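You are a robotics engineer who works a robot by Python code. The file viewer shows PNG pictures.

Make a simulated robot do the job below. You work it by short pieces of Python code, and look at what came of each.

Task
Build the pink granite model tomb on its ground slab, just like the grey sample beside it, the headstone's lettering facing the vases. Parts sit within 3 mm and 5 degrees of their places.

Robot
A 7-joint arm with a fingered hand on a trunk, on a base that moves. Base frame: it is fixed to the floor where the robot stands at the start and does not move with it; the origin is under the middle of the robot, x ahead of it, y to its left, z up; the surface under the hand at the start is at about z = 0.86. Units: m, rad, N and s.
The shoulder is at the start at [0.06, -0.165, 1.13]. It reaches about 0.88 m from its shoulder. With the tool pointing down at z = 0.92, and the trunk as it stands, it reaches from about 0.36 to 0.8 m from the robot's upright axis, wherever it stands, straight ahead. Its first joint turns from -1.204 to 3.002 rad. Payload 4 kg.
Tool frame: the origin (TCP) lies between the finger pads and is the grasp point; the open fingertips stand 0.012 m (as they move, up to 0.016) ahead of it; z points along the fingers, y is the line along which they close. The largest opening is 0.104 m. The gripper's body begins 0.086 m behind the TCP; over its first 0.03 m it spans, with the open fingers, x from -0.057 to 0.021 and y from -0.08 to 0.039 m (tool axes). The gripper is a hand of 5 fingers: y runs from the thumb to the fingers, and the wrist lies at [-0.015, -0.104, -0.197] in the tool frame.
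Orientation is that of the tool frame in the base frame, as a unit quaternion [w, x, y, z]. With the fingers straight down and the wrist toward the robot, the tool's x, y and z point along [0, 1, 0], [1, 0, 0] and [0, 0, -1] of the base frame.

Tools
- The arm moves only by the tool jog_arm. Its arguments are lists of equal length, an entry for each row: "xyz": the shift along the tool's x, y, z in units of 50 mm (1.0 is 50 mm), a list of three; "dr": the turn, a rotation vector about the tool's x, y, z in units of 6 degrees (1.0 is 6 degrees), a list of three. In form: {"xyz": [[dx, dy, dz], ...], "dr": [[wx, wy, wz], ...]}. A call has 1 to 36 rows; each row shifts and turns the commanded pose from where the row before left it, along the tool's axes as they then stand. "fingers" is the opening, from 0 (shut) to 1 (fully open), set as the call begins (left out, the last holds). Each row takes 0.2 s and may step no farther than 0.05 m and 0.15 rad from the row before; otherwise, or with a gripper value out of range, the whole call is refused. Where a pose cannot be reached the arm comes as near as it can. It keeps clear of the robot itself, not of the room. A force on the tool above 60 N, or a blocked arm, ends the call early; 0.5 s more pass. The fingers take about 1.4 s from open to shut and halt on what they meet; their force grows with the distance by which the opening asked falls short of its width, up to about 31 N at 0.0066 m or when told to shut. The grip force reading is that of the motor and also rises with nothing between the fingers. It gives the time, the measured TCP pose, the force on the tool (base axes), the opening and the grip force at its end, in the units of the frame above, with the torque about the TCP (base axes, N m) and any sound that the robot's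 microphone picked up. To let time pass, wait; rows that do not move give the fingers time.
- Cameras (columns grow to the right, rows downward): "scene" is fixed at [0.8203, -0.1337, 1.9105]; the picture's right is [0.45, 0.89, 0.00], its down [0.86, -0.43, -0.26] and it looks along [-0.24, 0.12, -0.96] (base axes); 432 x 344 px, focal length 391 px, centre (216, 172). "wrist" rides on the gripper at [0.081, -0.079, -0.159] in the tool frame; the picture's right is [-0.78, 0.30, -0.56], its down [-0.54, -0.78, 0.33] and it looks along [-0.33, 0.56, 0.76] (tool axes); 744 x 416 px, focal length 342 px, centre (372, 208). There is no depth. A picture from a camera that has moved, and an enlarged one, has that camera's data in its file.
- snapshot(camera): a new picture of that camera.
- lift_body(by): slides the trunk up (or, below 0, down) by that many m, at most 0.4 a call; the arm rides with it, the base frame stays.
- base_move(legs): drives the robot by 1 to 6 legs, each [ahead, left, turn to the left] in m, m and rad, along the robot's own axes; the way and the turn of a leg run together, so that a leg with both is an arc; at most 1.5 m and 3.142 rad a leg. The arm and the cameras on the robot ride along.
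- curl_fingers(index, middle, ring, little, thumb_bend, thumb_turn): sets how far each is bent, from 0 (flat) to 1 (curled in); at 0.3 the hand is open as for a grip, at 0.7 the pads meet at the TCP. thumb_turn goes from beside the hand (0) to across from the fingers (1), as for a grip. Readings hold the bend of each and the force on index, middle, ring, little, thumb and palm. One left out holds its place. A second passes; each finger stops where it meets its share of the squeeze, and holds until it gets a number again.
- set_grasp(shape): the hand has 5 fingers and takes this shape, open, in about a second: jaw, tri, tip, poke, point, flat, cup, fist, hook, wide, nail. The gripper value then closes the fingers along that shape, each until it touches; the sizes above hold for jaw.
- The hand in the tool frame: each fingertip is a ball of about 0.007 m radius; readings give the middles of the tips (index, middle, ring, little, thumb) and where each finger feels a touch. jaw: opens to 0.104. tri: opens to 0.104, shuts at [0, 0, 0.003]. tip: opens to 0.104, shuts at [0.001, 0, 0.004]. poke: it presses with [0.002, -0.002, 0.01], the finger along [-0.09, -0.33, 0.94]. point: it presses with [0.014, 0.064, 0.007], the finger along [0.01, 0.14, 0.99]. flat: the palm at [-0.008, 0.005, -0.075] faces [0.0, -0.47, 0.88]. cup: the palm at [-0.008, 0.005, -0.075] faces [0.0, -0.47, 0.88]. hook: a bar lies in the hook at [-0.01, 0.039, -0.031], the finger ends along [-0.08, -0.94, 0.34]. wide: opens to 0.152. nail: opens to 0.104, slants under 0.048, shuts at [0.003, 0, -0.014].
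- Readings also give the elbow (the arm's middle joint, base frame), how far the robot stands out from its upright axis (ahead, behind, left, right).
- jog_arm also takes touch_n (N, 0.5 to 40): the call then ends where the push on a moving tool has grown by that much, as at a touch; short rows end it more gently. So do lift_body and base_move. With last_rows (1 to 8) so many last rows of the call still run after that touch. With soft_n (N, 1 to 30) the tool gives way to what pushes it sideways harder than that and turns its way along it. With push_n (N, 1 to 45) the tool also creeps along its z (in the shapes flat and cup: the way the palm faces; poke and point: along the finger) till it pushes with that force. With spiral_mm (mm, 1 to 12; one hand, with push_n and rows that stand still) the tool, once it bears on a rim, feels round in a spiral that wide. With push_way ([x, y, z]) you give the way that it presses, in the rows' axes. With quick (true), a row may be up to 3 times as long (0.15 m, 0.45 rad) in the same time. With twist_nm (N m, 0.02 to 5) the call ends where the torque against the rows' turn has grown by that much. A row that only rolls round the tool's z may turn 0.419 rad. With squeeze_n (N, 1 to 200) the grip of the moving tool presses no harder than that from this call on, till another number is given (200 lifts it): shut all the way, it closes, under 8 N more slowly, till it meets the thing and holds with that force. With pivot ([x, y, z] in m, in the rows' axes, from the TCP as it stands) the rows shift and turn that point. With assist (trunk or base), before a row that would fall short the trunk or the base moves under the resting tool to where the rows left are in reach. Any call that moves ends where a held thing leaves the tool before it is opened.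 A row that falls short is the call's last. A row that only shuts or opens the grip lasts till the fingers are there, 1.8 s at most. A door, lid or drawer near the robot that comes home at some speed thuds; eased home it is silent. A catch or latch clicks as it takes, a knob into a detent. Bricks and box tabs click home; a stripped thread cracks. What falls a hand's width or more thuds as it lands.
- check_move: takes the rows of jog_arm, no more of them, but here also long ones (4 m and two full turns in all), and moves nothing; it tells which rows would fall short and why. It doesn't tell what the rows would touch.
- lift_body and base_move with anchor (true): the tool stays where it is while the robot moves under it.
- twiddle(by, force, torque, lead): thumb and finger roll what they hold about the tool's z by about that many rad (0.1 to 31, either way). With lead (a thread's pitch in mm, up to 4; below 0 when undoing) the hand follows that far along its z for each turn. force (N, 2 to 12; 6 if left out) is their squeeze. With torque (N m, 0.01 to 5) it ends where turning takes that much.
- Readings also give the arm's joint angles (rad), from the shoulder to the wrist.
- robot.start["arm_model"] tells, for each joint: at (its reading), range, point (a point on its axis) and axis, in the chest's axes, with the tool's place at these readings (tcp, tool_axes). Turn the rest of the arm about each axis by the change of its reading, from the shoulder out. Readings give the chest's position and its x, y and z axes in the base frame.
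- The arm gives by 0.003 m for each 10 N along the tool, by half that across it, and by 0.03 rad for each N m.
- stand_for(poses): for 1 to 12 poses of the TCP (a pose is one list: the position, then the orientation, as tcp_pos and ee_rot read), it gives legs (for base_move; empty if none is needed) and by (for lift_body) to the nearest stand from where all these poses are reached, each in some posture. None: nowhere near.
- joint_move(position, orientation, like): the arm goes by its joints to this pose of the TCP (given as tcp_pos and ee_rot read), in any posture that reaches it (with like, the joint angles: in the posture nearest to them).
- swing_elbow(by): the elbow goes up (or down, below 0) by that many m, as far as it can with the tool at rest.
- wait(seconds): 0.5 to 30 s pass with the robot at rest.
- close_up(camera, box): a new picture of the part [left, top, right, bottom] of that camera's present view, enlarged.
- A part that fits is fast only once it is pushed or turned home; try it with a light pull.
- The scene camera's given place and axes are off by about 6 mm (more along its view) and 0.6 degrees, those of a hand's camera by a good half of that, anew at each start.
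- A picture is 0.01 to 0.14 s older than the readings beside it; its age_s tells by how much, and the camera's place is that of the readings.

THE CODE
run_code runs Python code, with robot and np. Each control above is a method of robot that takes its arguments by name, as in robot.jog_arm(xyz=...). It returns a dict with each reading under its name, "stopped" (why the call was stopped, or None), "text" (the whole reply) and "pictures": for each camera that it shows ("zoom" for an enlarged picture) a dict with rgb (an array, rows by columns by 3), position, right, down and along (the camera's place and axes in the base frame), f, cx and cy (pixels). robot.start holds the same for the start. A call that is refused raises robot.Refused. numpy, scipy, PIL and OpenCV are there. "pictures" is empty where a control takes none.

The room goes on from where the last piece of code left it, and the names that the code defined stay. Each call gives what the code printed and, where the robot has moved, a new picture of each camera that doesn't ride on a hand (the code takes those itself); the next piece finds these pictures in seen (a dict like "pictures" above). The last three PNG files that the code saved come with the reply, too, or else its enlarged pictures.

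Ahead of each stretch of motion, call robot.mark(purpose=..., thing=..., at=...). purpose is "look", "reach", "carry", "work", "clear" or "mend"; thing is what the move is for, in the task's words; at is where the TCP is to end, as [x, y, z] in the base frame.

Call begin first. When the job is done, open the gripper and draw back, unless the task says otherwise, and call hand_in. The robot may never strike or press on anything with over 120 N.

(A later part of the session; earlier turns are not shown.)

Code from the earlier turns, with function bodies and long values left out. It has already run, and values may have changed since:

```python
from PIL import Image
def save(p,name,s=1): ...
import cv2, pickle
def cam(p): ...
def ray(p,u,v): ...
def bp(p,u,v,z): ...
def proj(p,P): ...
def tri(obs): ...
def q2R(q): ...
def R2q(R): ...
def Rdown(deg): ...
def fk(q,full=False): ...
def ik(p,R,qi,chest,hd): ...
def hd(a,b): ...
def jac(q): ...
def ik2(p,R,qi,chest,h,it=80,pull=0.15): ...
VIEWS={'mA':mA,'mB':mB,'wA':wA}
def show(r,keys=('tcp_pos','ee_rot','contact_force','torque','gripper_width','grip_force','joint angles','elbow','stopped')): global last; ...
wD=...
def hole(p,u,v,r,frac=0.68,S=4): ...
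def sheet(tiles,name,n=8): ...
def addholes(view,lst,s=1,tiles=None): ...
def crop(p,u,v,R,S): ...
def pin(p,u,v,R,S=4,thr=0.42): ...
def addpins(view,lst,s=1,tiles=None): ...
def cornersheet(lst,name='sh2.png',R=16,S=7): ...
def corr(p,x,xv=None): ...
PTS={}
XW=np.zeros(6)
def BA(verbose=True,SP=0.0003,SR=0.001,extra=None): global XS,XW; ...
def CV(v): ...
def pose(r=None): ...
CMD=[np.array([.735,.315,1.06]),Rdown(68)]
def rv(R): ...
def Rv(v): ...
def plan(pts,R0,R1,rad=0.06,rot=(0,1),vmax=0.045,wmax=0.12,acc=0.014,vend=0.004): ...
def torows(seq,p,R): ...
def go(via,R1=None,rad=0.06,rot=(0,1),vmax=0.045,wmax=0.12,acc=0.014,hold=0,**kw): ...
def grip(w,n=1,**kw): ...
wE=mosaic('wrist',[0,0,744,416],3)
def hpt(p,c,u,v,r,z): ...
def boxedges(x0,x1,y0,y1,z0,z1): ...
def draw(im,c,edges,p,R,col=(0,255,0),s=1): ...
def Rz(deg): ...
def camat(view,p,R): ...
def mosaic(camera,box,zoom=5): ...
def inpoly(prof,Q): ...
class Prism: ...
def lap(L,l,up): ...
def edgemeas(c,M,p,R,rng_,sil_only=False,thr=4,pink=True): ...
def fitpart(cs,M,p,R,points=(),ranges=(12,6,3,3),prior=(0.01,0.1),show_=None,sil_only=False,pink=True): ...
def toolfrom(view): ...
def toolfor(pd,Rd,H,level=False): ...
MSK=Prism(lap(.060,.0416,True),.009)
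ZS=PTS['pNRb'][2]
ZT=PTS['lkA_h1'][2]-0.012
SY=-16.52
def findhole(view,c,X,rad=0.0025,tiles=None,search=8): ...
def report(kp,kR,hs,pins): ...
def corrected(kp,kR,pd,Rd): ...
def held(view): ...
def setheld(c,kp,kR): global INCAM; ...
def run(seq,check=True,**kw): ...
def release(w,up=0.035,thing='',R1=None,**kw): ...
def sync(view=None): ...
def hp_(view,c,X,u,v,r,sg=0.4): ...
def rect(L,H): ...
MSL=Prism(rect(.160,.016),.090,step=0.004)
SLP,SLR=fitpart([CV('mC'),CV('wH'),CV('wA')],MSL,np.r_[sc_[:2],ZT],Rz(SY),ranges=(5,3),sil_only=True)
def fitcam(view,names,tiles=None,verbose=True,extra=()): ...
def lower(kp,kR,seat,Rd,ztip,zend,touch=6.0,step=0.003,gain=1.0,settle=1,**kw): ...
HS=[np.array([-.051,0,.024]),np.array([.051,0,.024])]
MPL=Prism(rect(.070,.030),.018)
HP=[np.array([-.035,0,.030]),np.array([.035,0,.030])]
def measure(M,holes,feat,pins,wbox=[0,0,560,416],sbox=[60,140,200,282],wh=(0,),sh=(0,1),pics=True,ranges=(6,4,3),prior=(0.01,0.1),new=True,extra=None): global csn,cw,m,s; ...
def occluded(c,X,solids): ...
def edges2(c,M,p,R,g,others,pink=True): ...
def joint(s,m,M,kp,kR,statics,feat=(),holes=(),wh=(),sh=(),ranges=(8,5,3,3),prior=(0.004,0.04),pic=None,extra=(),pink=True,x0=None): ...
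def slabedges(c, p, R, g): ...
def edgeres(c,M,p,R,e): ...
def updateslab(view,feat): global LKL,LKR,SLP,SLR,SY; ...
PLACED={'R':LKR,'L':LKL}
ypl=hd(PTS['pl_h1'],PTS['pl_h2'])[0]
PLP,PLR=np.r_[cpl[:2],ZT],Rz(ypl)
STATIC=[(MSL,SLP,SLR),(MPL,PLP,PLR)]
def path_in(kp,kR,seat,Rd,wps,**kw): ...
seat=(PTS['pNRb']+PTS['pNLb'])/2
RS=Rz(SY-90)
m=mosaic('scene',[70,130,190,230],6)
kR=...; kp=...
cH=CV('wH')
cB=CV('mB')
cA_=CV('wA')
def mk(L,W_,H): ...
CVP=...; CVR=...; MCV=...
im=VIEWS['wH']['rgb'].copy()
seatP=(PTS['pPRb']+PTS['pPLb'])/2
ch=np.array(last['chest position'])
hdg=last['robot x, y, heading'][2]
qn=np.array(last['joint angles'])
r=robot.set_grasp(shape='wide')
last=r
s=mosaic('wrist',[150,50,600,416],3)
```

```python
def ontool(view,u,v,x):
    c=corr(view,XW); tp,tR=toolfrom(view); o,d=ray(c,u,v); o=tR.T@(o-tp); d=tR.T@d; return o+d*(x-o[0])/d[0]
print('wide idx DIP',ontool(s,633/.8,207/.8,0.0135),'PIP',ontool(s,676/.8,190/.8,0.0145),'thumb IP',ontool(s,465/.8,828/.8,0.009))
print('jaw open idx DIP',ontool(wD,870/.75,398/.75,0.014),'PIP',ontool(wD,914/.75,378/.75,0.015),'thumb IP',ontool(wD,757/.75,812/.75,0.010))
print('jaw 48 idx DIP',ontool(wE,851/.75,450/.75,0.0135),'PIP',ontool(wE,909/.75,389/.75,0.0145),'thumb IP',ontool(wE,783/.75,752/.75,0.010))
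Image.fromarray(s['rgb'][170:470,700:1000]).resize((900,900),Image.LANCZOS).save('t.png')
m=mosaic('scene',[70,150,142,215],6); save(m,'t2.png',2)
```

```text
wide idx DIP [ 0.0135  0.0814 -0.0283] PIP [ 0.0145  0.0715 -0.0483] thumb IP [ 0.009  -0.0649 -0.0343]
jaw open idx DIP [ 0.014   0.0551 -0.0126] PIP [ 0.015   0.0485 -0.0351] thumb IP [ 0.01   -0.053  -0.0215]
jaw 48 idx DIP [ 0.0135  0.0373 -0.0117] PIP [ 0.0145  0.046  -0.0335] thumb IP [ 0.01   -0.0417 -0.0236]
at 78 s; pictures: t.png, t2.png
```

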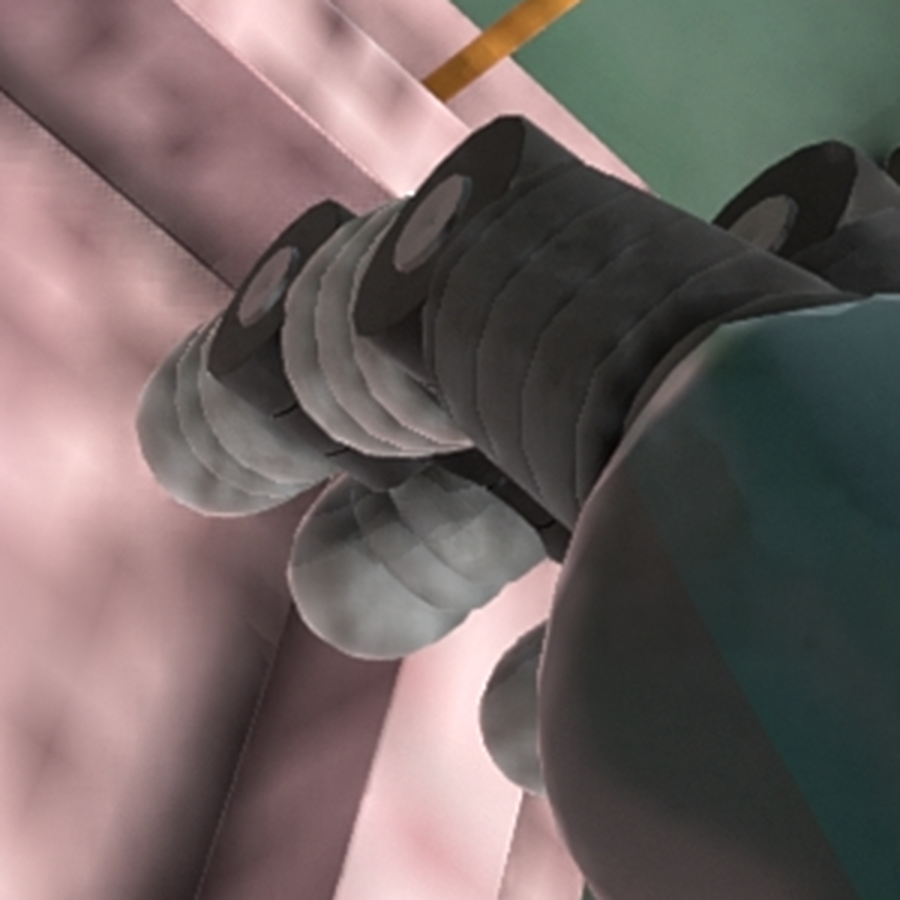

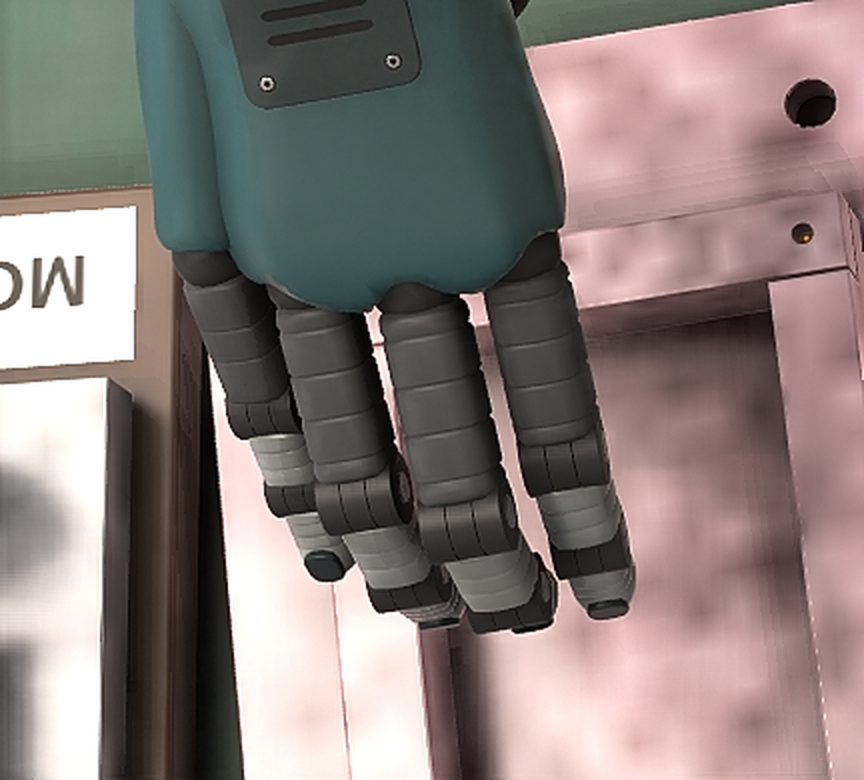

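```python
c=corr(wE,XW); tp,tR=toolfrom(wE); im=wE['rgb'].copy()
FT=[[0.006,0.0299,0.0041],[-0.0109,0.0299,0.0039],[-0.0265,0.0315,0.0002],[0.0002,-0.0328,0.0026]]
k=4; x0,y0=960,560; sub=cv2.resize(im[y0:y0+500,x0:x0+380],None,fx=k,fy=k,interpolation=cv2.INTER_CUBIC)
for t in FT:
    X=tp+tR@np.array(t); uv=(proj(c,X)-[x0,y0]+.5)*k; rr=0.0065*c['f']/((X-c['position'])@c['along'])*k
    cv2.circle(sub,tuple(np.round(uv).astype(int)),int(rr),(255,255,0),2)
    u2=(proj(c,X+tR@[0,0,0.005])-[x0,y0]+.5)*k; cv2.line(sub,tuple(np.round(uv).astype(int)),tuple(np.round(u2).astype(int)),(0,255,0),2)
Image.fromarray(sub).resize((1064,1400)).save('t.png')
```

```text
at 78 s; pictures: t.png
```

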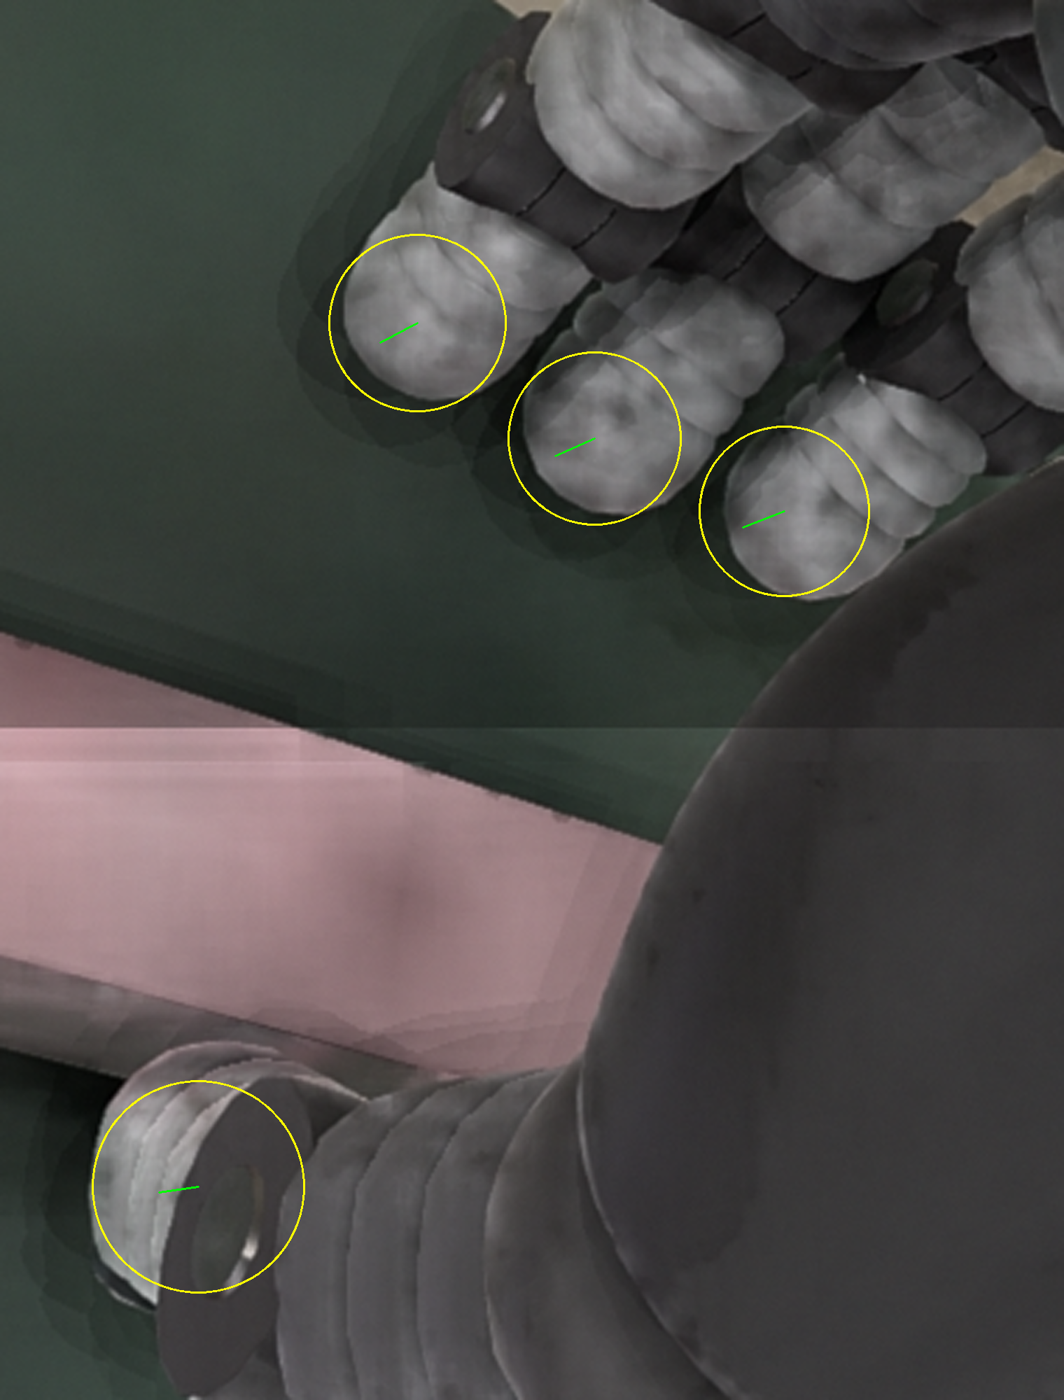

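```python
sync()
Rg=Rdown(ypl+90+1.5); tgt=PLP+0.003*Rg[:,0]; tgt[2]=ZT+0.030-0.0045
robot.mark(purpose='reach',thing='plinth',at=tgt.tolist())
r=go([np.r_[CMD[0][:2]+[0.02,0.015],0.965],tgt+[0,0,0.075],tgt],Rg,rad=[0.02,0.04],rot=(0.03,0.75),acc=0.011,fingers=0.39,squeeze_n=24)
s=mosaic('wrist',[100,100,520,416],3); c=corr(s,XW); im=s['rgb'].copy()
draw(im,c,MPL.edges,PLP,PLR); Image.fromarray(im).save('t.png'); print(r['fingertips'],r['finger forces'])
```

```text
tcp_pos [0.645, -0.085, 0.8892]; ee_rot [-0.002, 0.168, 0.986, 0.002]; contact_force [-0.2, 0.1, 0.1]; torque [0.01, -0.03, 0.02]; gripper_width 0.0588; grip_force 0.0; joint angles [1.199, 0.89, -1.456, 1.569, 1.934, -1.065, -1.154]; elbow [0.3128, -0.2568, 1.1483]; stopped None; 
rows 18 t 82.4 err mm [-1.1 -1.4  1.2] mrad [4.6 3.3 1.1] mean None
[[0.0054, 0.0359, 0.0033], [-0.0114, 0.037, 0.0034], [-0.0266, 0.0373, -0.0002], [-0.0419, 0.0392, -0.0119], [0.0004, -0.0378, 0.0033]] [0.0, 0.1, 0.0, 0.0, 0.1, 0.0]
at 82 s; pictures: scene, t.png
```

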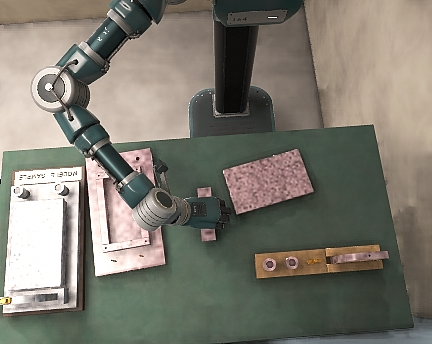

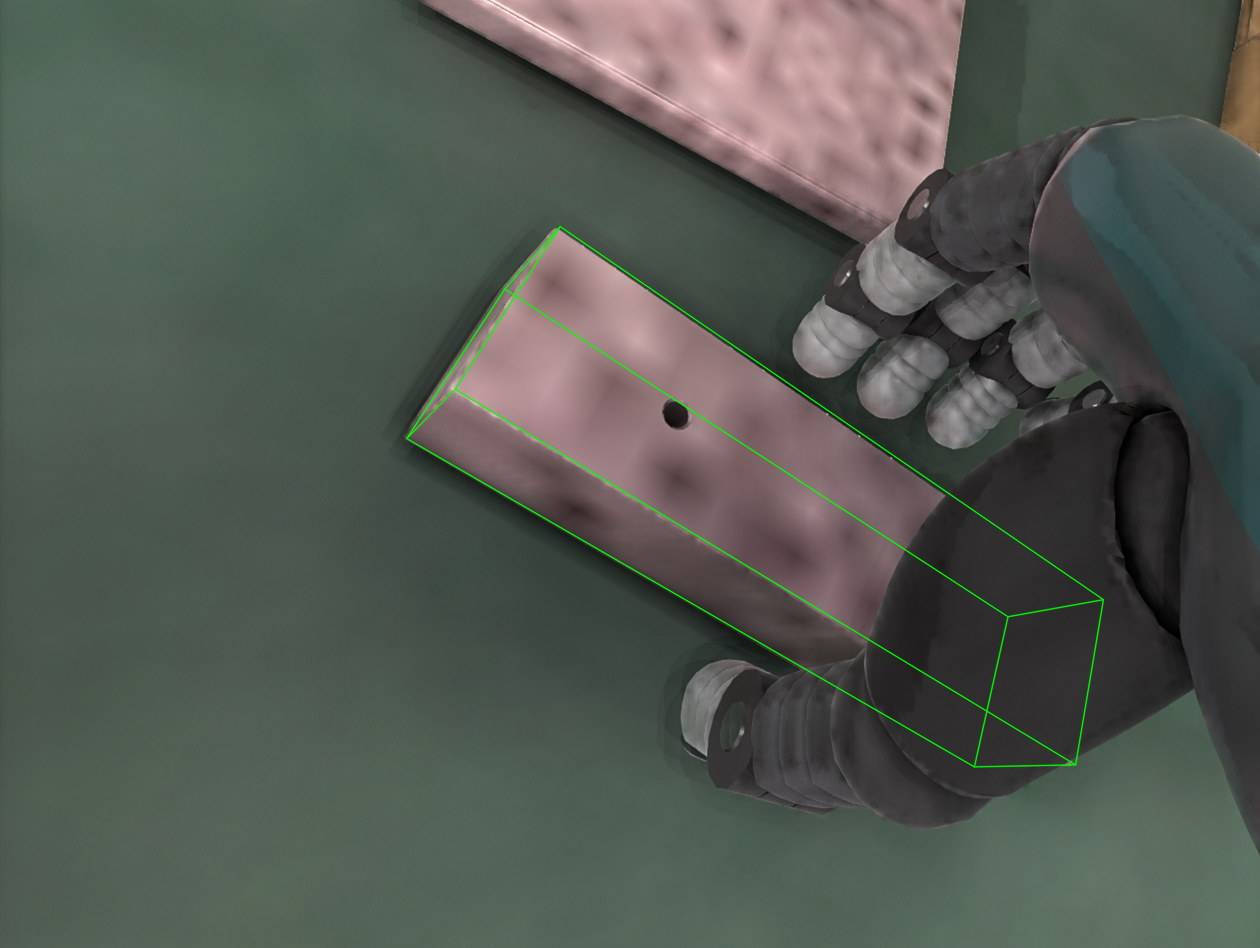

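```python
sync(s)
r=run([(tgt,Rg)]*5,fingers=0.025/0.152); print(r['finger forces'],r['fingertips'],r['touch'])
s=mosaic('wrist',[100,100,520,416],3); c=corr(s,XW)
kp,kR=PLP.copy(),PLR.copy()
kp,kR=fitpart([c],MPL,kp,kR,points=[(c,HP[0],*findhole(s,c,kp+kR@HP[0],.0027,search=15),0.4)],ranges=(20,12,6,3,3),prior=(0.003,0.03),show_=['t.png'])
setheld(c,kp,kR); tp,tR=toolfrom(s); HOLD=(tR.T@(kp-tp),tR.T@kR); print(HOLD)
```

```text
tcp_pos [0.6466, -0.0834, 0.887]; ee_rot [0.002, 0.167, 0.986, -0.002]; contact_force [0.0, -0.2, 1.8]; torque [0.0, -0.03, 0.08]; gripper_width 0.0296; grip_force 23.4; joint angles [1.203, 0.885, -1.459, 1.571, 1.918, -1.059, -1.145]; elbow [0.3177, -0.2496, 1.1487]; stopped None; 
rows 5 t 83.8 err mm [ 0.5  0.2 -1. ] mrad [-4.6 -3.3  3. ] mean [0.09, -0.01, 0.09]
[12.9, 6.2, 3.1, 0.0, 22.4, 0.1] [[0.0054, 0.0225, 0.0037], [-0.011, 0.0229, 0.0033], [-0.0285, 0.0201, 0.0003], [-0.0432, 0.0192, -0.0119], [0.0003, -0.0231, 0.0032]] [[0.0061, 0.0181, 0.0038], [-0.0112, 0.0165, 0.0027], [-0.0279, 0.0161, 0.0001], None, [-0.0001, -0.0176, 0.0012]]
fit [ 0.6487 -0.0835  0.8623] ypr [-22.51  -0.24   0.26] n [172] sd [0.07 0.07 0.19 3.61 2.42 1.21] pts [[0.1, -1.2]]
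(array([-0.0025,  0.0002,  0.0259]), array([[-0.9984, -0.056 ,  0.0011],
       [-0.056 ,  0.9984, -0.0079],
       [-0.0006, -0.008 , -1.    ]]))
at 84 s; pictures: scene, t.png
```

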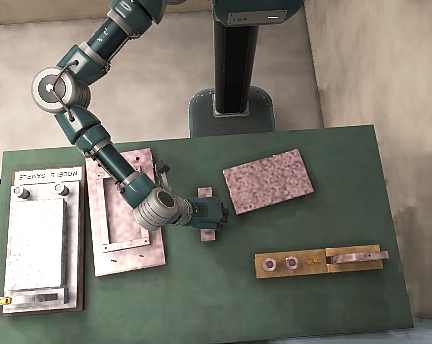

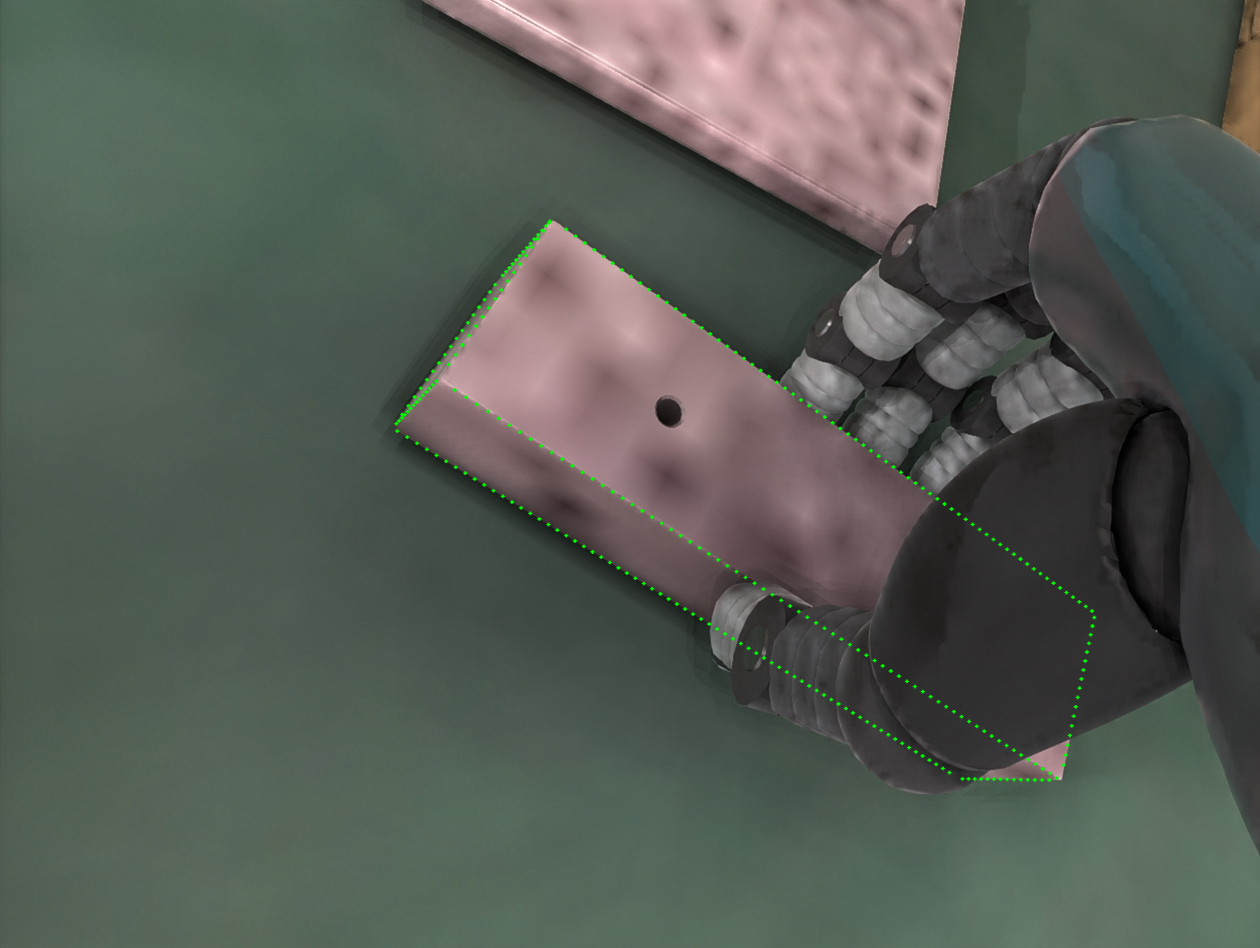

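```python
seat=(PTS['pPRb']+PTS['pPLb'])/2; RS=Rz(SY-90)
hp,hR=toolfor(seat+[0,0,0.049],RS,HOLD,True); print(hp)
robot.mark(purpose='carry',thing='plinth',at=(hp-[0,0,0.042]).tolist())
r=go([np.r_[CMD[0][:2],0.975],np.r_[hp[:2],0.975],hp],hR,rad=[0.045,0.018],rot=(0.12,0.9),acc=0.011,hold=2)
print(r['finger forces'],r['fingertips'])
s=mosaic('wrist',[0,0,560,416],3); m=mosaic('scene',[80,205,180,290],6)
STATIC=[(MSL,SLP,SLR)]
kp,kR,cw=joint(s,m,MPL,*held(s),STATIC+list(PLACED.values()),[],HP,(0,),(),ranges=(12,8,5,3,3),pic=(550,300,1500,1248))
report(kp,kR,HP,['pPLb','pPRb']); save(m,'t2.png',1.5)
```

```text
[ 0.6636 -0.3103  0.9534]
tcp_pos [0.6634, -0.3095, 0.9547]; ee_rot [0.004, 0.786, 0.619, 0.001]; contact_force [0.4, 0.0, -4.2]; torque [0.0, 0.01, -0.01]; gripper_width 0.0288; grip_force 18.8; joint angles [1.342, 1.154, -1.494, 1.562, 1.264, -0.812, 0.347]; elbow [0.238, -0.2782, 1.1983]; stopped None; 
rows 20 t 88.8 err mm [-0.2  0.8  1.3] mrad [-5.  -6.5  0.2] mean [0.3, -0.21, -4.1]
[9.5, 4.7, 2.7, 0.1, 17.1, 0.0] [[0.0058, 0.0224, 0.0034], [-0.0122, 0.022, 0.0035], [-0.0273, 0.021, 0.0001], [-0.0433, 0.0173, -0.0118], [-0.0006, -0.024, 0.0033]]
cam [-0.15  0.79  0.65  1.09 -1.42  0.2 ] sd [0.14 0.11 0.2  1.56 2.12 0.86] inhand [ -0.1   1.    0.3   6.6  -1.5 -10.8] sd [0.1 0.1 0.2 3.2 2.9 1.5]
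 static [(52, 0.53), (41, 0.71), (115, 0.63), (197, 1.23)] part 166 141 [] [('w', [0.4, -0.8])]
 part [ 0.6615 -0.3126  0.9268] [-106.03   -0.25    0.83]
pPLb underside hole - pin foot (along, across, up) mm [-2.14 -0.37 48.11]
pPRb underside hole - pin foot (along, across, up) mm [-1.22 -0.27 48.42]
at 89 s; pictures: scene, sh.png, t.png, t2.png
```

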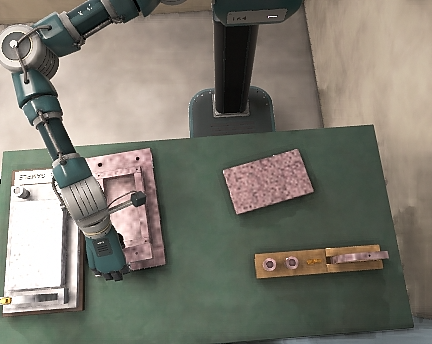

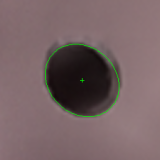

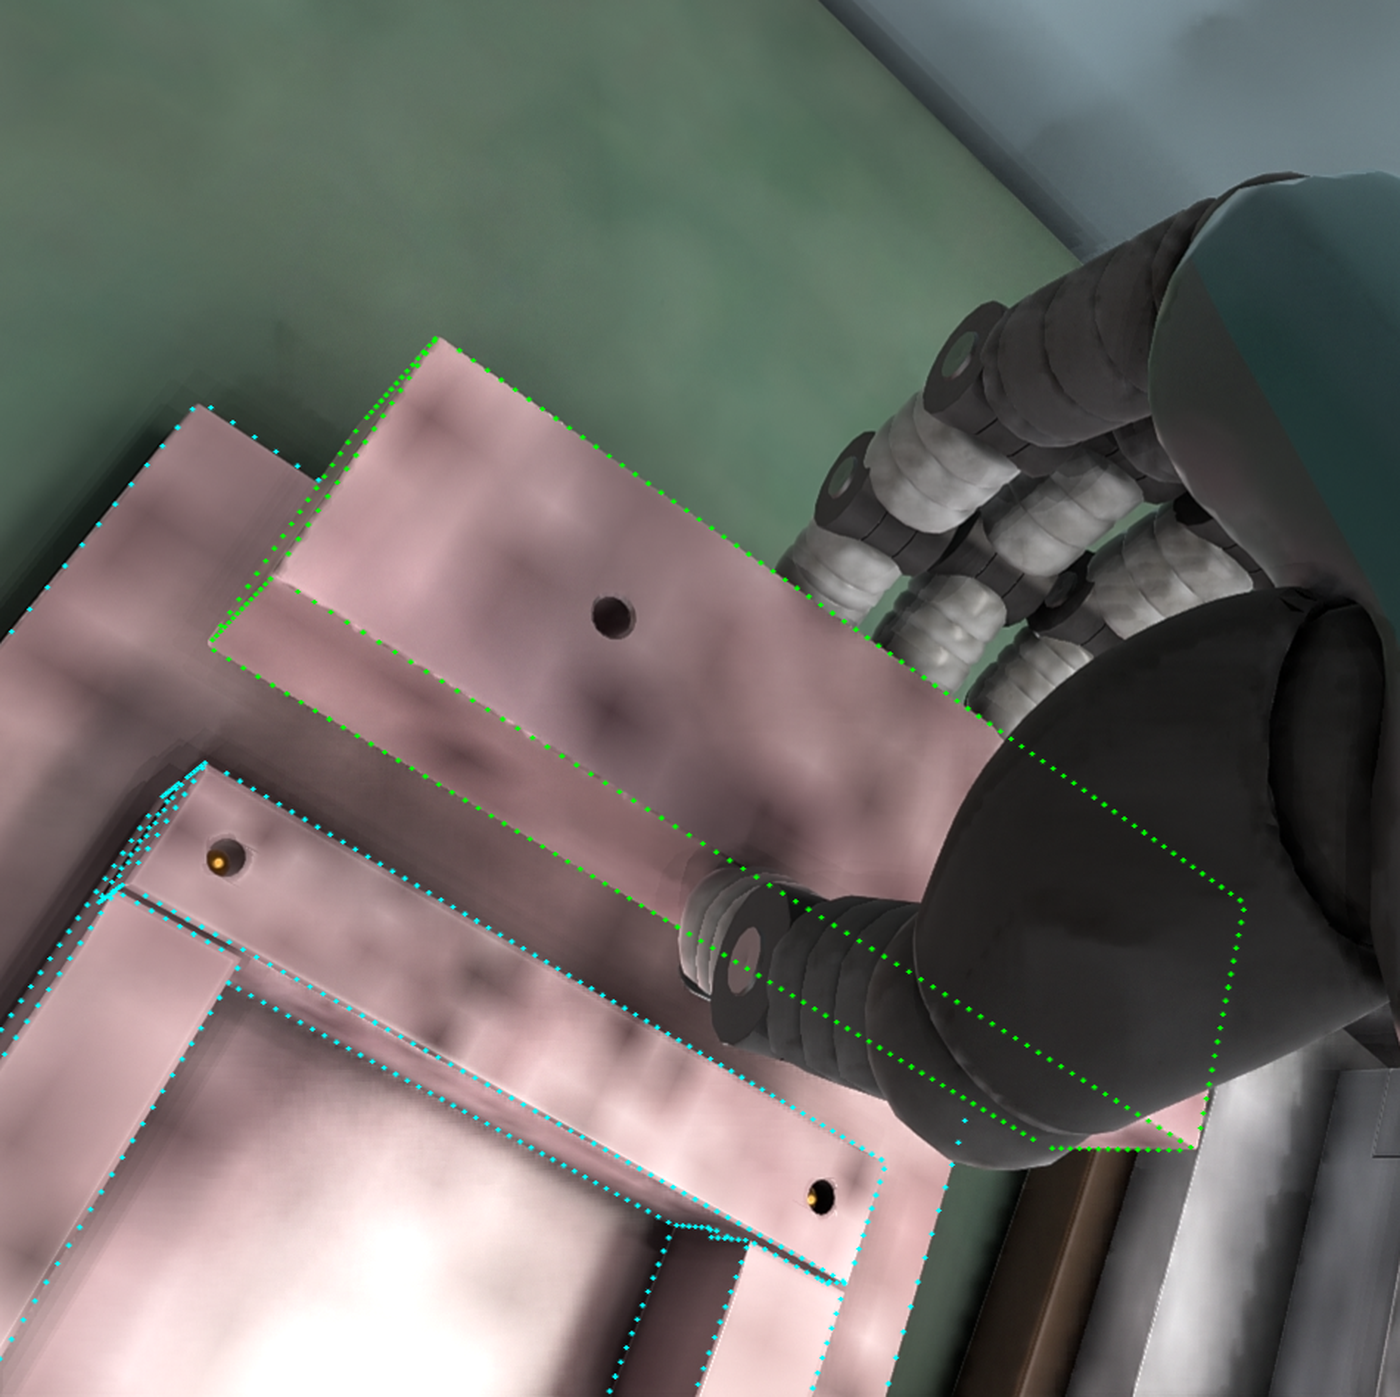

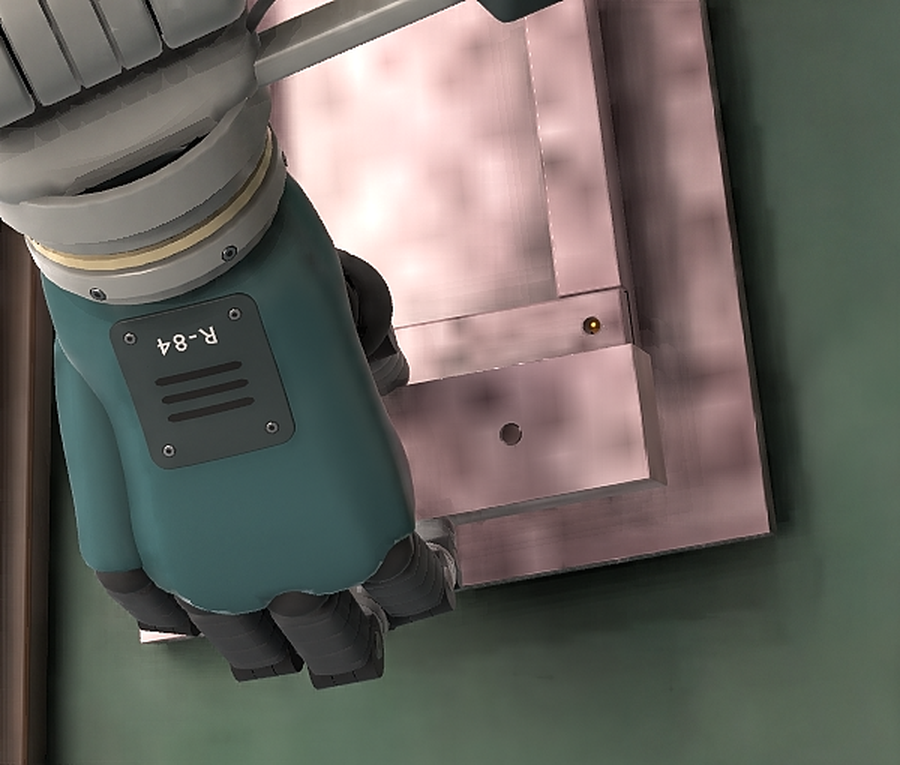

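```python
r=path_in(kp,kR,seat,RS,[(-1.2,-0.1,46.5),(-1.0,0,44.5),(-1.0,0,43.8),(-1.0,0,43.8)])
s=mosaic('wrist',[0,0,560,416],3); m=mosaic('scene',[80,205,180,290],6)
kp,kR,cw=joint(s,m,MPL,*held(s),STATIC+list(PLACED.values()),[],HP,(0,),(0,),ranges=(8,5,3,3))
report(kp,kR,HP,['pPLb','pPRb'])
```

```text
tcp_pos [0.6638, -0.3071, 0.9498]; ee_rot [-0.008, 0.788, 0.615, -0.003]; contact_force [0.7, -0.3, -4.0]; torque [0.04, -0.03, -0.01]; gripper_width 0.0288; grip_force 18.6; joint angles [1.34, 1.14, -1.494, 1.55, 1.271, -0.827, 0.351]; elbow [0.2434, -0.2777, 1.1953]; stopped None; 
rows 4 t 89.8 err mm [-0.9  3.3  0.8] mrad [0.6 1.9 4.5] mean None
cam [ 0.79 -0.96  0.67  0.07 -2.48  0.51] sd [0.17 0.1  0.22 1.42 2.81 0.87] inhand [-0.  -0.1 -0.   0.5  1.9  0.2] sd [0.1 0.1 0.2 3.5 2.8 1.6]
 static [(50, 0.55), (40, 0.77), (115, 0.67), (198, 1.27)] part 165 133 [] [('w', [0.4, -1.1]), ('s', [-0.7, 0.4])]
 part [ 0.662  -0.311   0.9238] [-106.53   -0.     -0.12]
pPLb underside hole - pin foot (along, across, up) mm [-1.85  1.32 45.26]
pPRb underside hole - pin foot (along, across, up) mm [-1.55  1.41 45.27]
at 90 s; pictures: scene, sh.png
```

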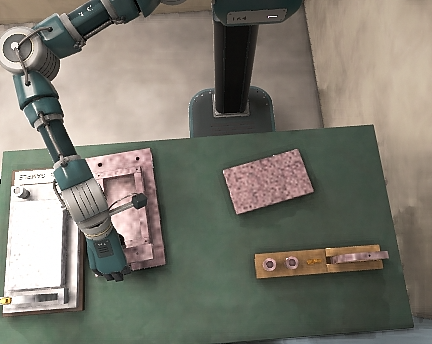

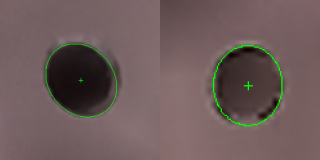

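```python
r=path_in(kp,kR,seat,RS,[(-0.5,0.4,44.2),(-0.1,0.1,43),(0,0,42),(0,0,40),(0,0,37)]+[(0,0,z) for z in(33,29,25,21,17,13,10,7,4,1,-1)],touch_n=4)
print(r['finger forces'],r['touch'])
s=mosaic('wrist',[0,0,560,416],3); m=mosaic('scene',[80,205,180,290],6)
kp,kR,cw=joint(s,m,MPL,*held(s),STATIC+list(PLACED.values()),[],HP,(),(),ranges=(8,5,3,3),pic=(550,300,1500,1248))
report(kp,kR,HP,['pPLb','pPRb'])
```

```text
tcp_pos [0.6649, -0.3102, 0.9123]; ee_rot [-0.009, 0.791, 0.612, -0.002]; contact_force [0.6, 0.3, -2.7]; torque [-0.02, 0.03, 0.0]; gripper_width 0.0289; grip_force 18.7; joint angles [1.297, 1.112, -1.541, 1.501, 1.244, -0.744, 0.37]; elbow [0.2554, -0.2758, 1.1872]; stopped stopped in row 16: the force on the tool changed by as much as was asked; the commanded pose now lies on the row's line, as far along as the tool got; 
rows 16 t 93.5 err mm [-1.  2.  0.] mrad [3.9 3.5 0.3] mean None
[9.7, 4.5, 2.5, 0.1, 18.1, 0.0] [[0.0058, 0.0168, 0.0037], [-0.0116, 0.0171, 0.0043], [-0.0268, 0.0155, 0.0007], None, [0.0004, -0.0209, 0.0029]]
cam [-0.36  0.08 -0.54  2.66 -0.04 -0.46] sd [0.06 0.07 0.17 1.74 1.74 0.82] inhand [-0.2  0.  -0.  -1.3 -3.8 -0.3] sd [0.1 0.1 0.1 2.9 2.8 1.4]
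 static [(47, 0.42), (31, 0.85), (105, 0.61), (174, 1.44)] part 188 150 [] []
 part [ 0.6631 -0.313   0.8844] [-107.06    0.29   -0.55]
pPLb underside hole - pin foot (along, across, up) mm [ 0.18 -0.29  5.99]
pPRb underside hole - pin foot (along, across, up) mm [-0.16 -0.19  5.63]
at 93 s; pictures: scene, t.png
```

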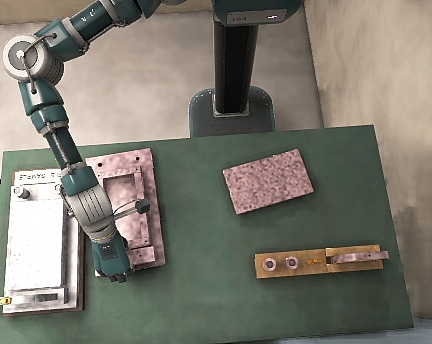

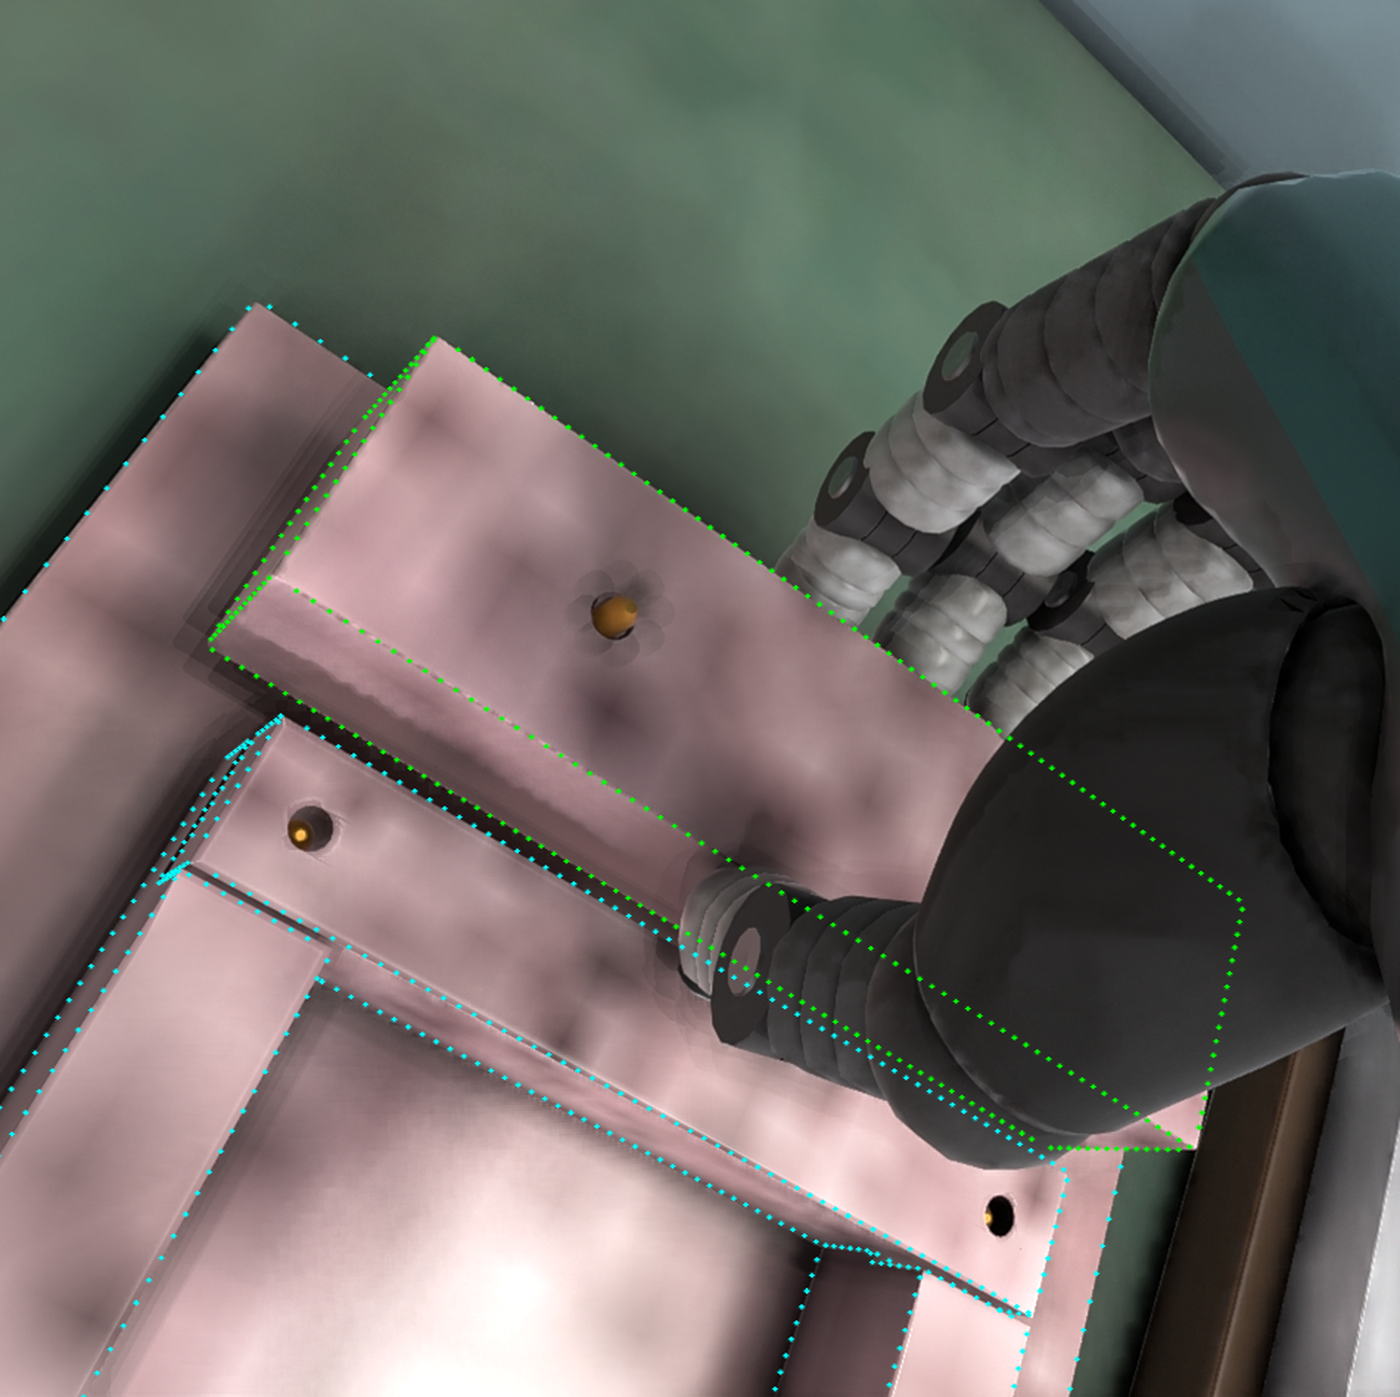

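```python
r=run([(CMD[0]+[0,0,0.0005],CMD[1])]*3,squeeze_n=1.8); print(r['text'])
s=mosaic('wrist',[0,0,560,416],3); m=mosaic('scene',[80,205,180,290],6)
k0,R0=held(s)
for dz in (0,-0.0055):
    kp,kR,cw=joint(s,m,MPL,k0+[0,0,dz],R0,STATIC+list(PLACED.values()),[],HP,(),(),ranges=(12,8,5,3),pic=(550,300,1500,1248))
    report(kp,kR,HP,['pPLb','pPRb'])
```

```text
tcp_pos [0.6652, -0.3102, 0.9127]; ee_rot [-0.008, 0.791, 0.612, -0.003]; contact_force [-0.4, 2.3, -1.7]; torque [-0.02, -0.02, 0.01]; gripper_width 0.0294; grip_force 2.7; joint angles [1.297, 1.114, -1.539, 1.501, 1.243, -0.744, 0.372]; elbow [0.2554, -0.2758, 1.1872]; stopped None; 
rows 3 t 94.5 err mm [-0.7  2.  -0.1] mrad [1.1 3.9 0.3] mean [0.61, -0.14, -2.51]
time_s: 94.5
tcp_pos: [0.6652, -0.3102, 0.9127]
ee_rot: [-0.008, 0.791, 0.612, -0.003]
contact_force: [-0.4, 2.3, -1.7]
mean force: [0.61, -0.14, -2.51]
torque: [-0.02, -0.02, 0.01]
gripper_width: 0.0294
grip_force: 2.7
shape: wide
bend: [0.58, 0.58, 0.59, 0.63, 0.57, 1.0]
finger forces: [1.5, 0.4, 0.0, 0.1, 1.0, 0.1]
fingertips: [[0.0058, 0.0224, 0.0034], [-0.0111, 0.0216, 0.0035], [-0.0285, 0.021, -0.0004], [-0.0433, 0.0173, -0.0118], [-0.0003, -0.0252, 0.0034]]
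touch: [[0.007, 0.0171, 0.006], [-0.0097, 0.0158, 0.0052], -, -, [-0.001, -0.0197, 0.0063]]
joint angles: [1.297, 1.114, -1.539, 1.501, 1.243, -0.744, 0.372]
elbow: [0.2554, -0.2758, 1.1872]
joints allow a turn about the tool's z of: [2.618, -1.571]
trunk travel left (down, up): [-0.726, 0.184]
robot x, y, heading: [0.2277, 0.2376, -0.395]
stands out: [0.68, 0.24, 0.24, 0.529]
chest position: [0.2261, 0.2296, 1.2305]
chest axes: [[0.9216, -0.3882, -0.0029], [0.3882, 0.9216, 0.0038], [0.0012, -0.0046, 1.0]]
cam [-0.39  0.07 -0.52  2.25 -0.14 -0.37] sd [0.07 0.07 0.17 1.72 1.75 0.81] inhand [ -2.2   1.2   1.8   5.2 -22.    2.9] sd [0.1 0.1 0.2 3.1 2.8 1.6]
 static [(47, 0.43), (31, 0.89), (107, 0.58), (173, 1.54)] part 185 150 [] []
 part [ 0.663  -0.3124  0.8819] [-106.63    1.42   -0.9 ]
pPLb underside hole - pin foot (along, across, up) mm [-0.36  0.28  4.16]
pPRb underside hole - pin foot (along, across, up) mm [-0.17  0.39  2.42]
cam [-0.39  0.06 -0.52  2.28 -0.16 -0.37] sd [0.07 0.07 0.17 1.73 1.76 0.81] inhand [  0.8  -0.6  -2.5   5.2 -22.1   2.9] sd [0.1 0.1 0.2 3.1 2.8 1.6]
 static [(47, 0.41), (31, 0.87), (107, 0.6), (173, 1.49)] part 185 150 [] []
 part [ 0.6631 -0.3124  0.8819] [-106.63    1.42   -0.9 ]
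pPLb underside hole - pin foot (along, across, up) mm [-0.36  0.28  4.15]
pPRb underside hole - pin foot (along, across, up) mm [-0.17  0.4   2.41]
at 94 s; pictures: scene, t.png
```

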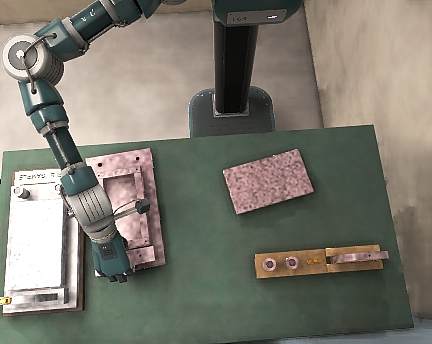

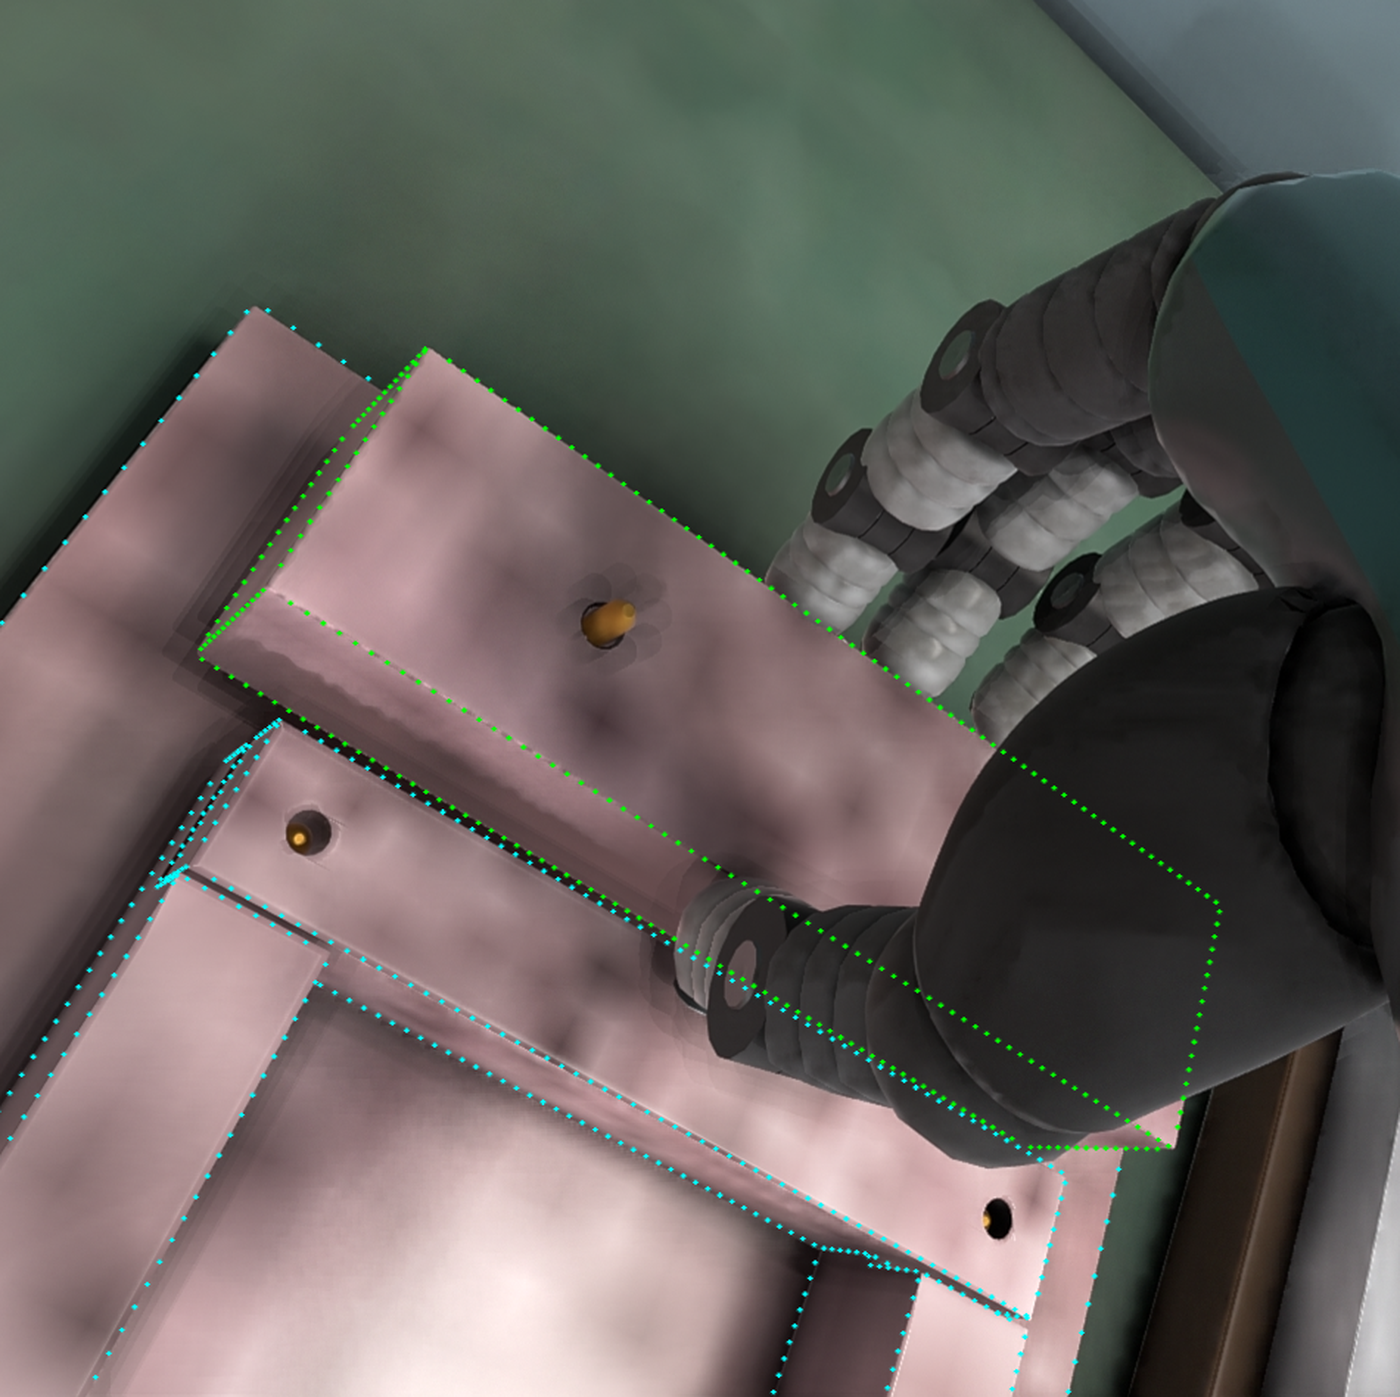

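```python
r=release(0.36,0.035,'plinth',squeeze_n=200); sync()
s=mosaic('wrist',[0,0,560,416],3); m=mosaic('scene',[80,205,180,290],6)
kp,kR,cw=joint(s,m,MPL,seat.copy(),RS,STATIC+list(PLACED.values()),[],HP,(),(),ranges=(8,5,3),pic=(550,300,1500,1248))
report(kp,kR,HP,['pPLb','pPRb'])
```

```text
tcp_pos [0.6631, -0.3109, 0.947]; ee_rot [-0.008, 0.791, 0.612, -0.003]; contact_force [-0.9, -0.2, -0.4]; torque [0.02, 0.01, -0.01]; gripper_width 0.0546; grip_force 0.1; joint angles [1.342, 1.136, -1.506, 1.536, 1.272, -0.819, 0.354]; elbow [0.241, -0.2761, 1.195]; stopped None; 
rows 4 t 96.7 err mm [-2.8  1.3 -0.8] mrad [1.1 3.9 0.3] mean None
cam [-0.72 -0.11 -1.22  1.84  1.84 -0.68] sd [0.21 0.14 0.28 2.01 3.46 0.91] inhand [  0.4  -0.3  -0.5 -14.3 -12.6  -4.2] sd [0.1 0.2 0.4 7.5 6.  3.3]
 static [(42, 0.24), (40, 0.61), (113, 0.52), (169, 1.27)] part 153 123 [] []
 part [ 0.6625 -0.3127  0.878 ] [-106.85    0.21   -1.24]
pPLb underside hole - pin foot (along, across, up) mm [-0.67 -0.25 -0.41]
pPRb underside hole - pin foot (along, across, up) mm [-0.75 -0.15 -0.66]
at 97 s; pictures: scene, t.png
```

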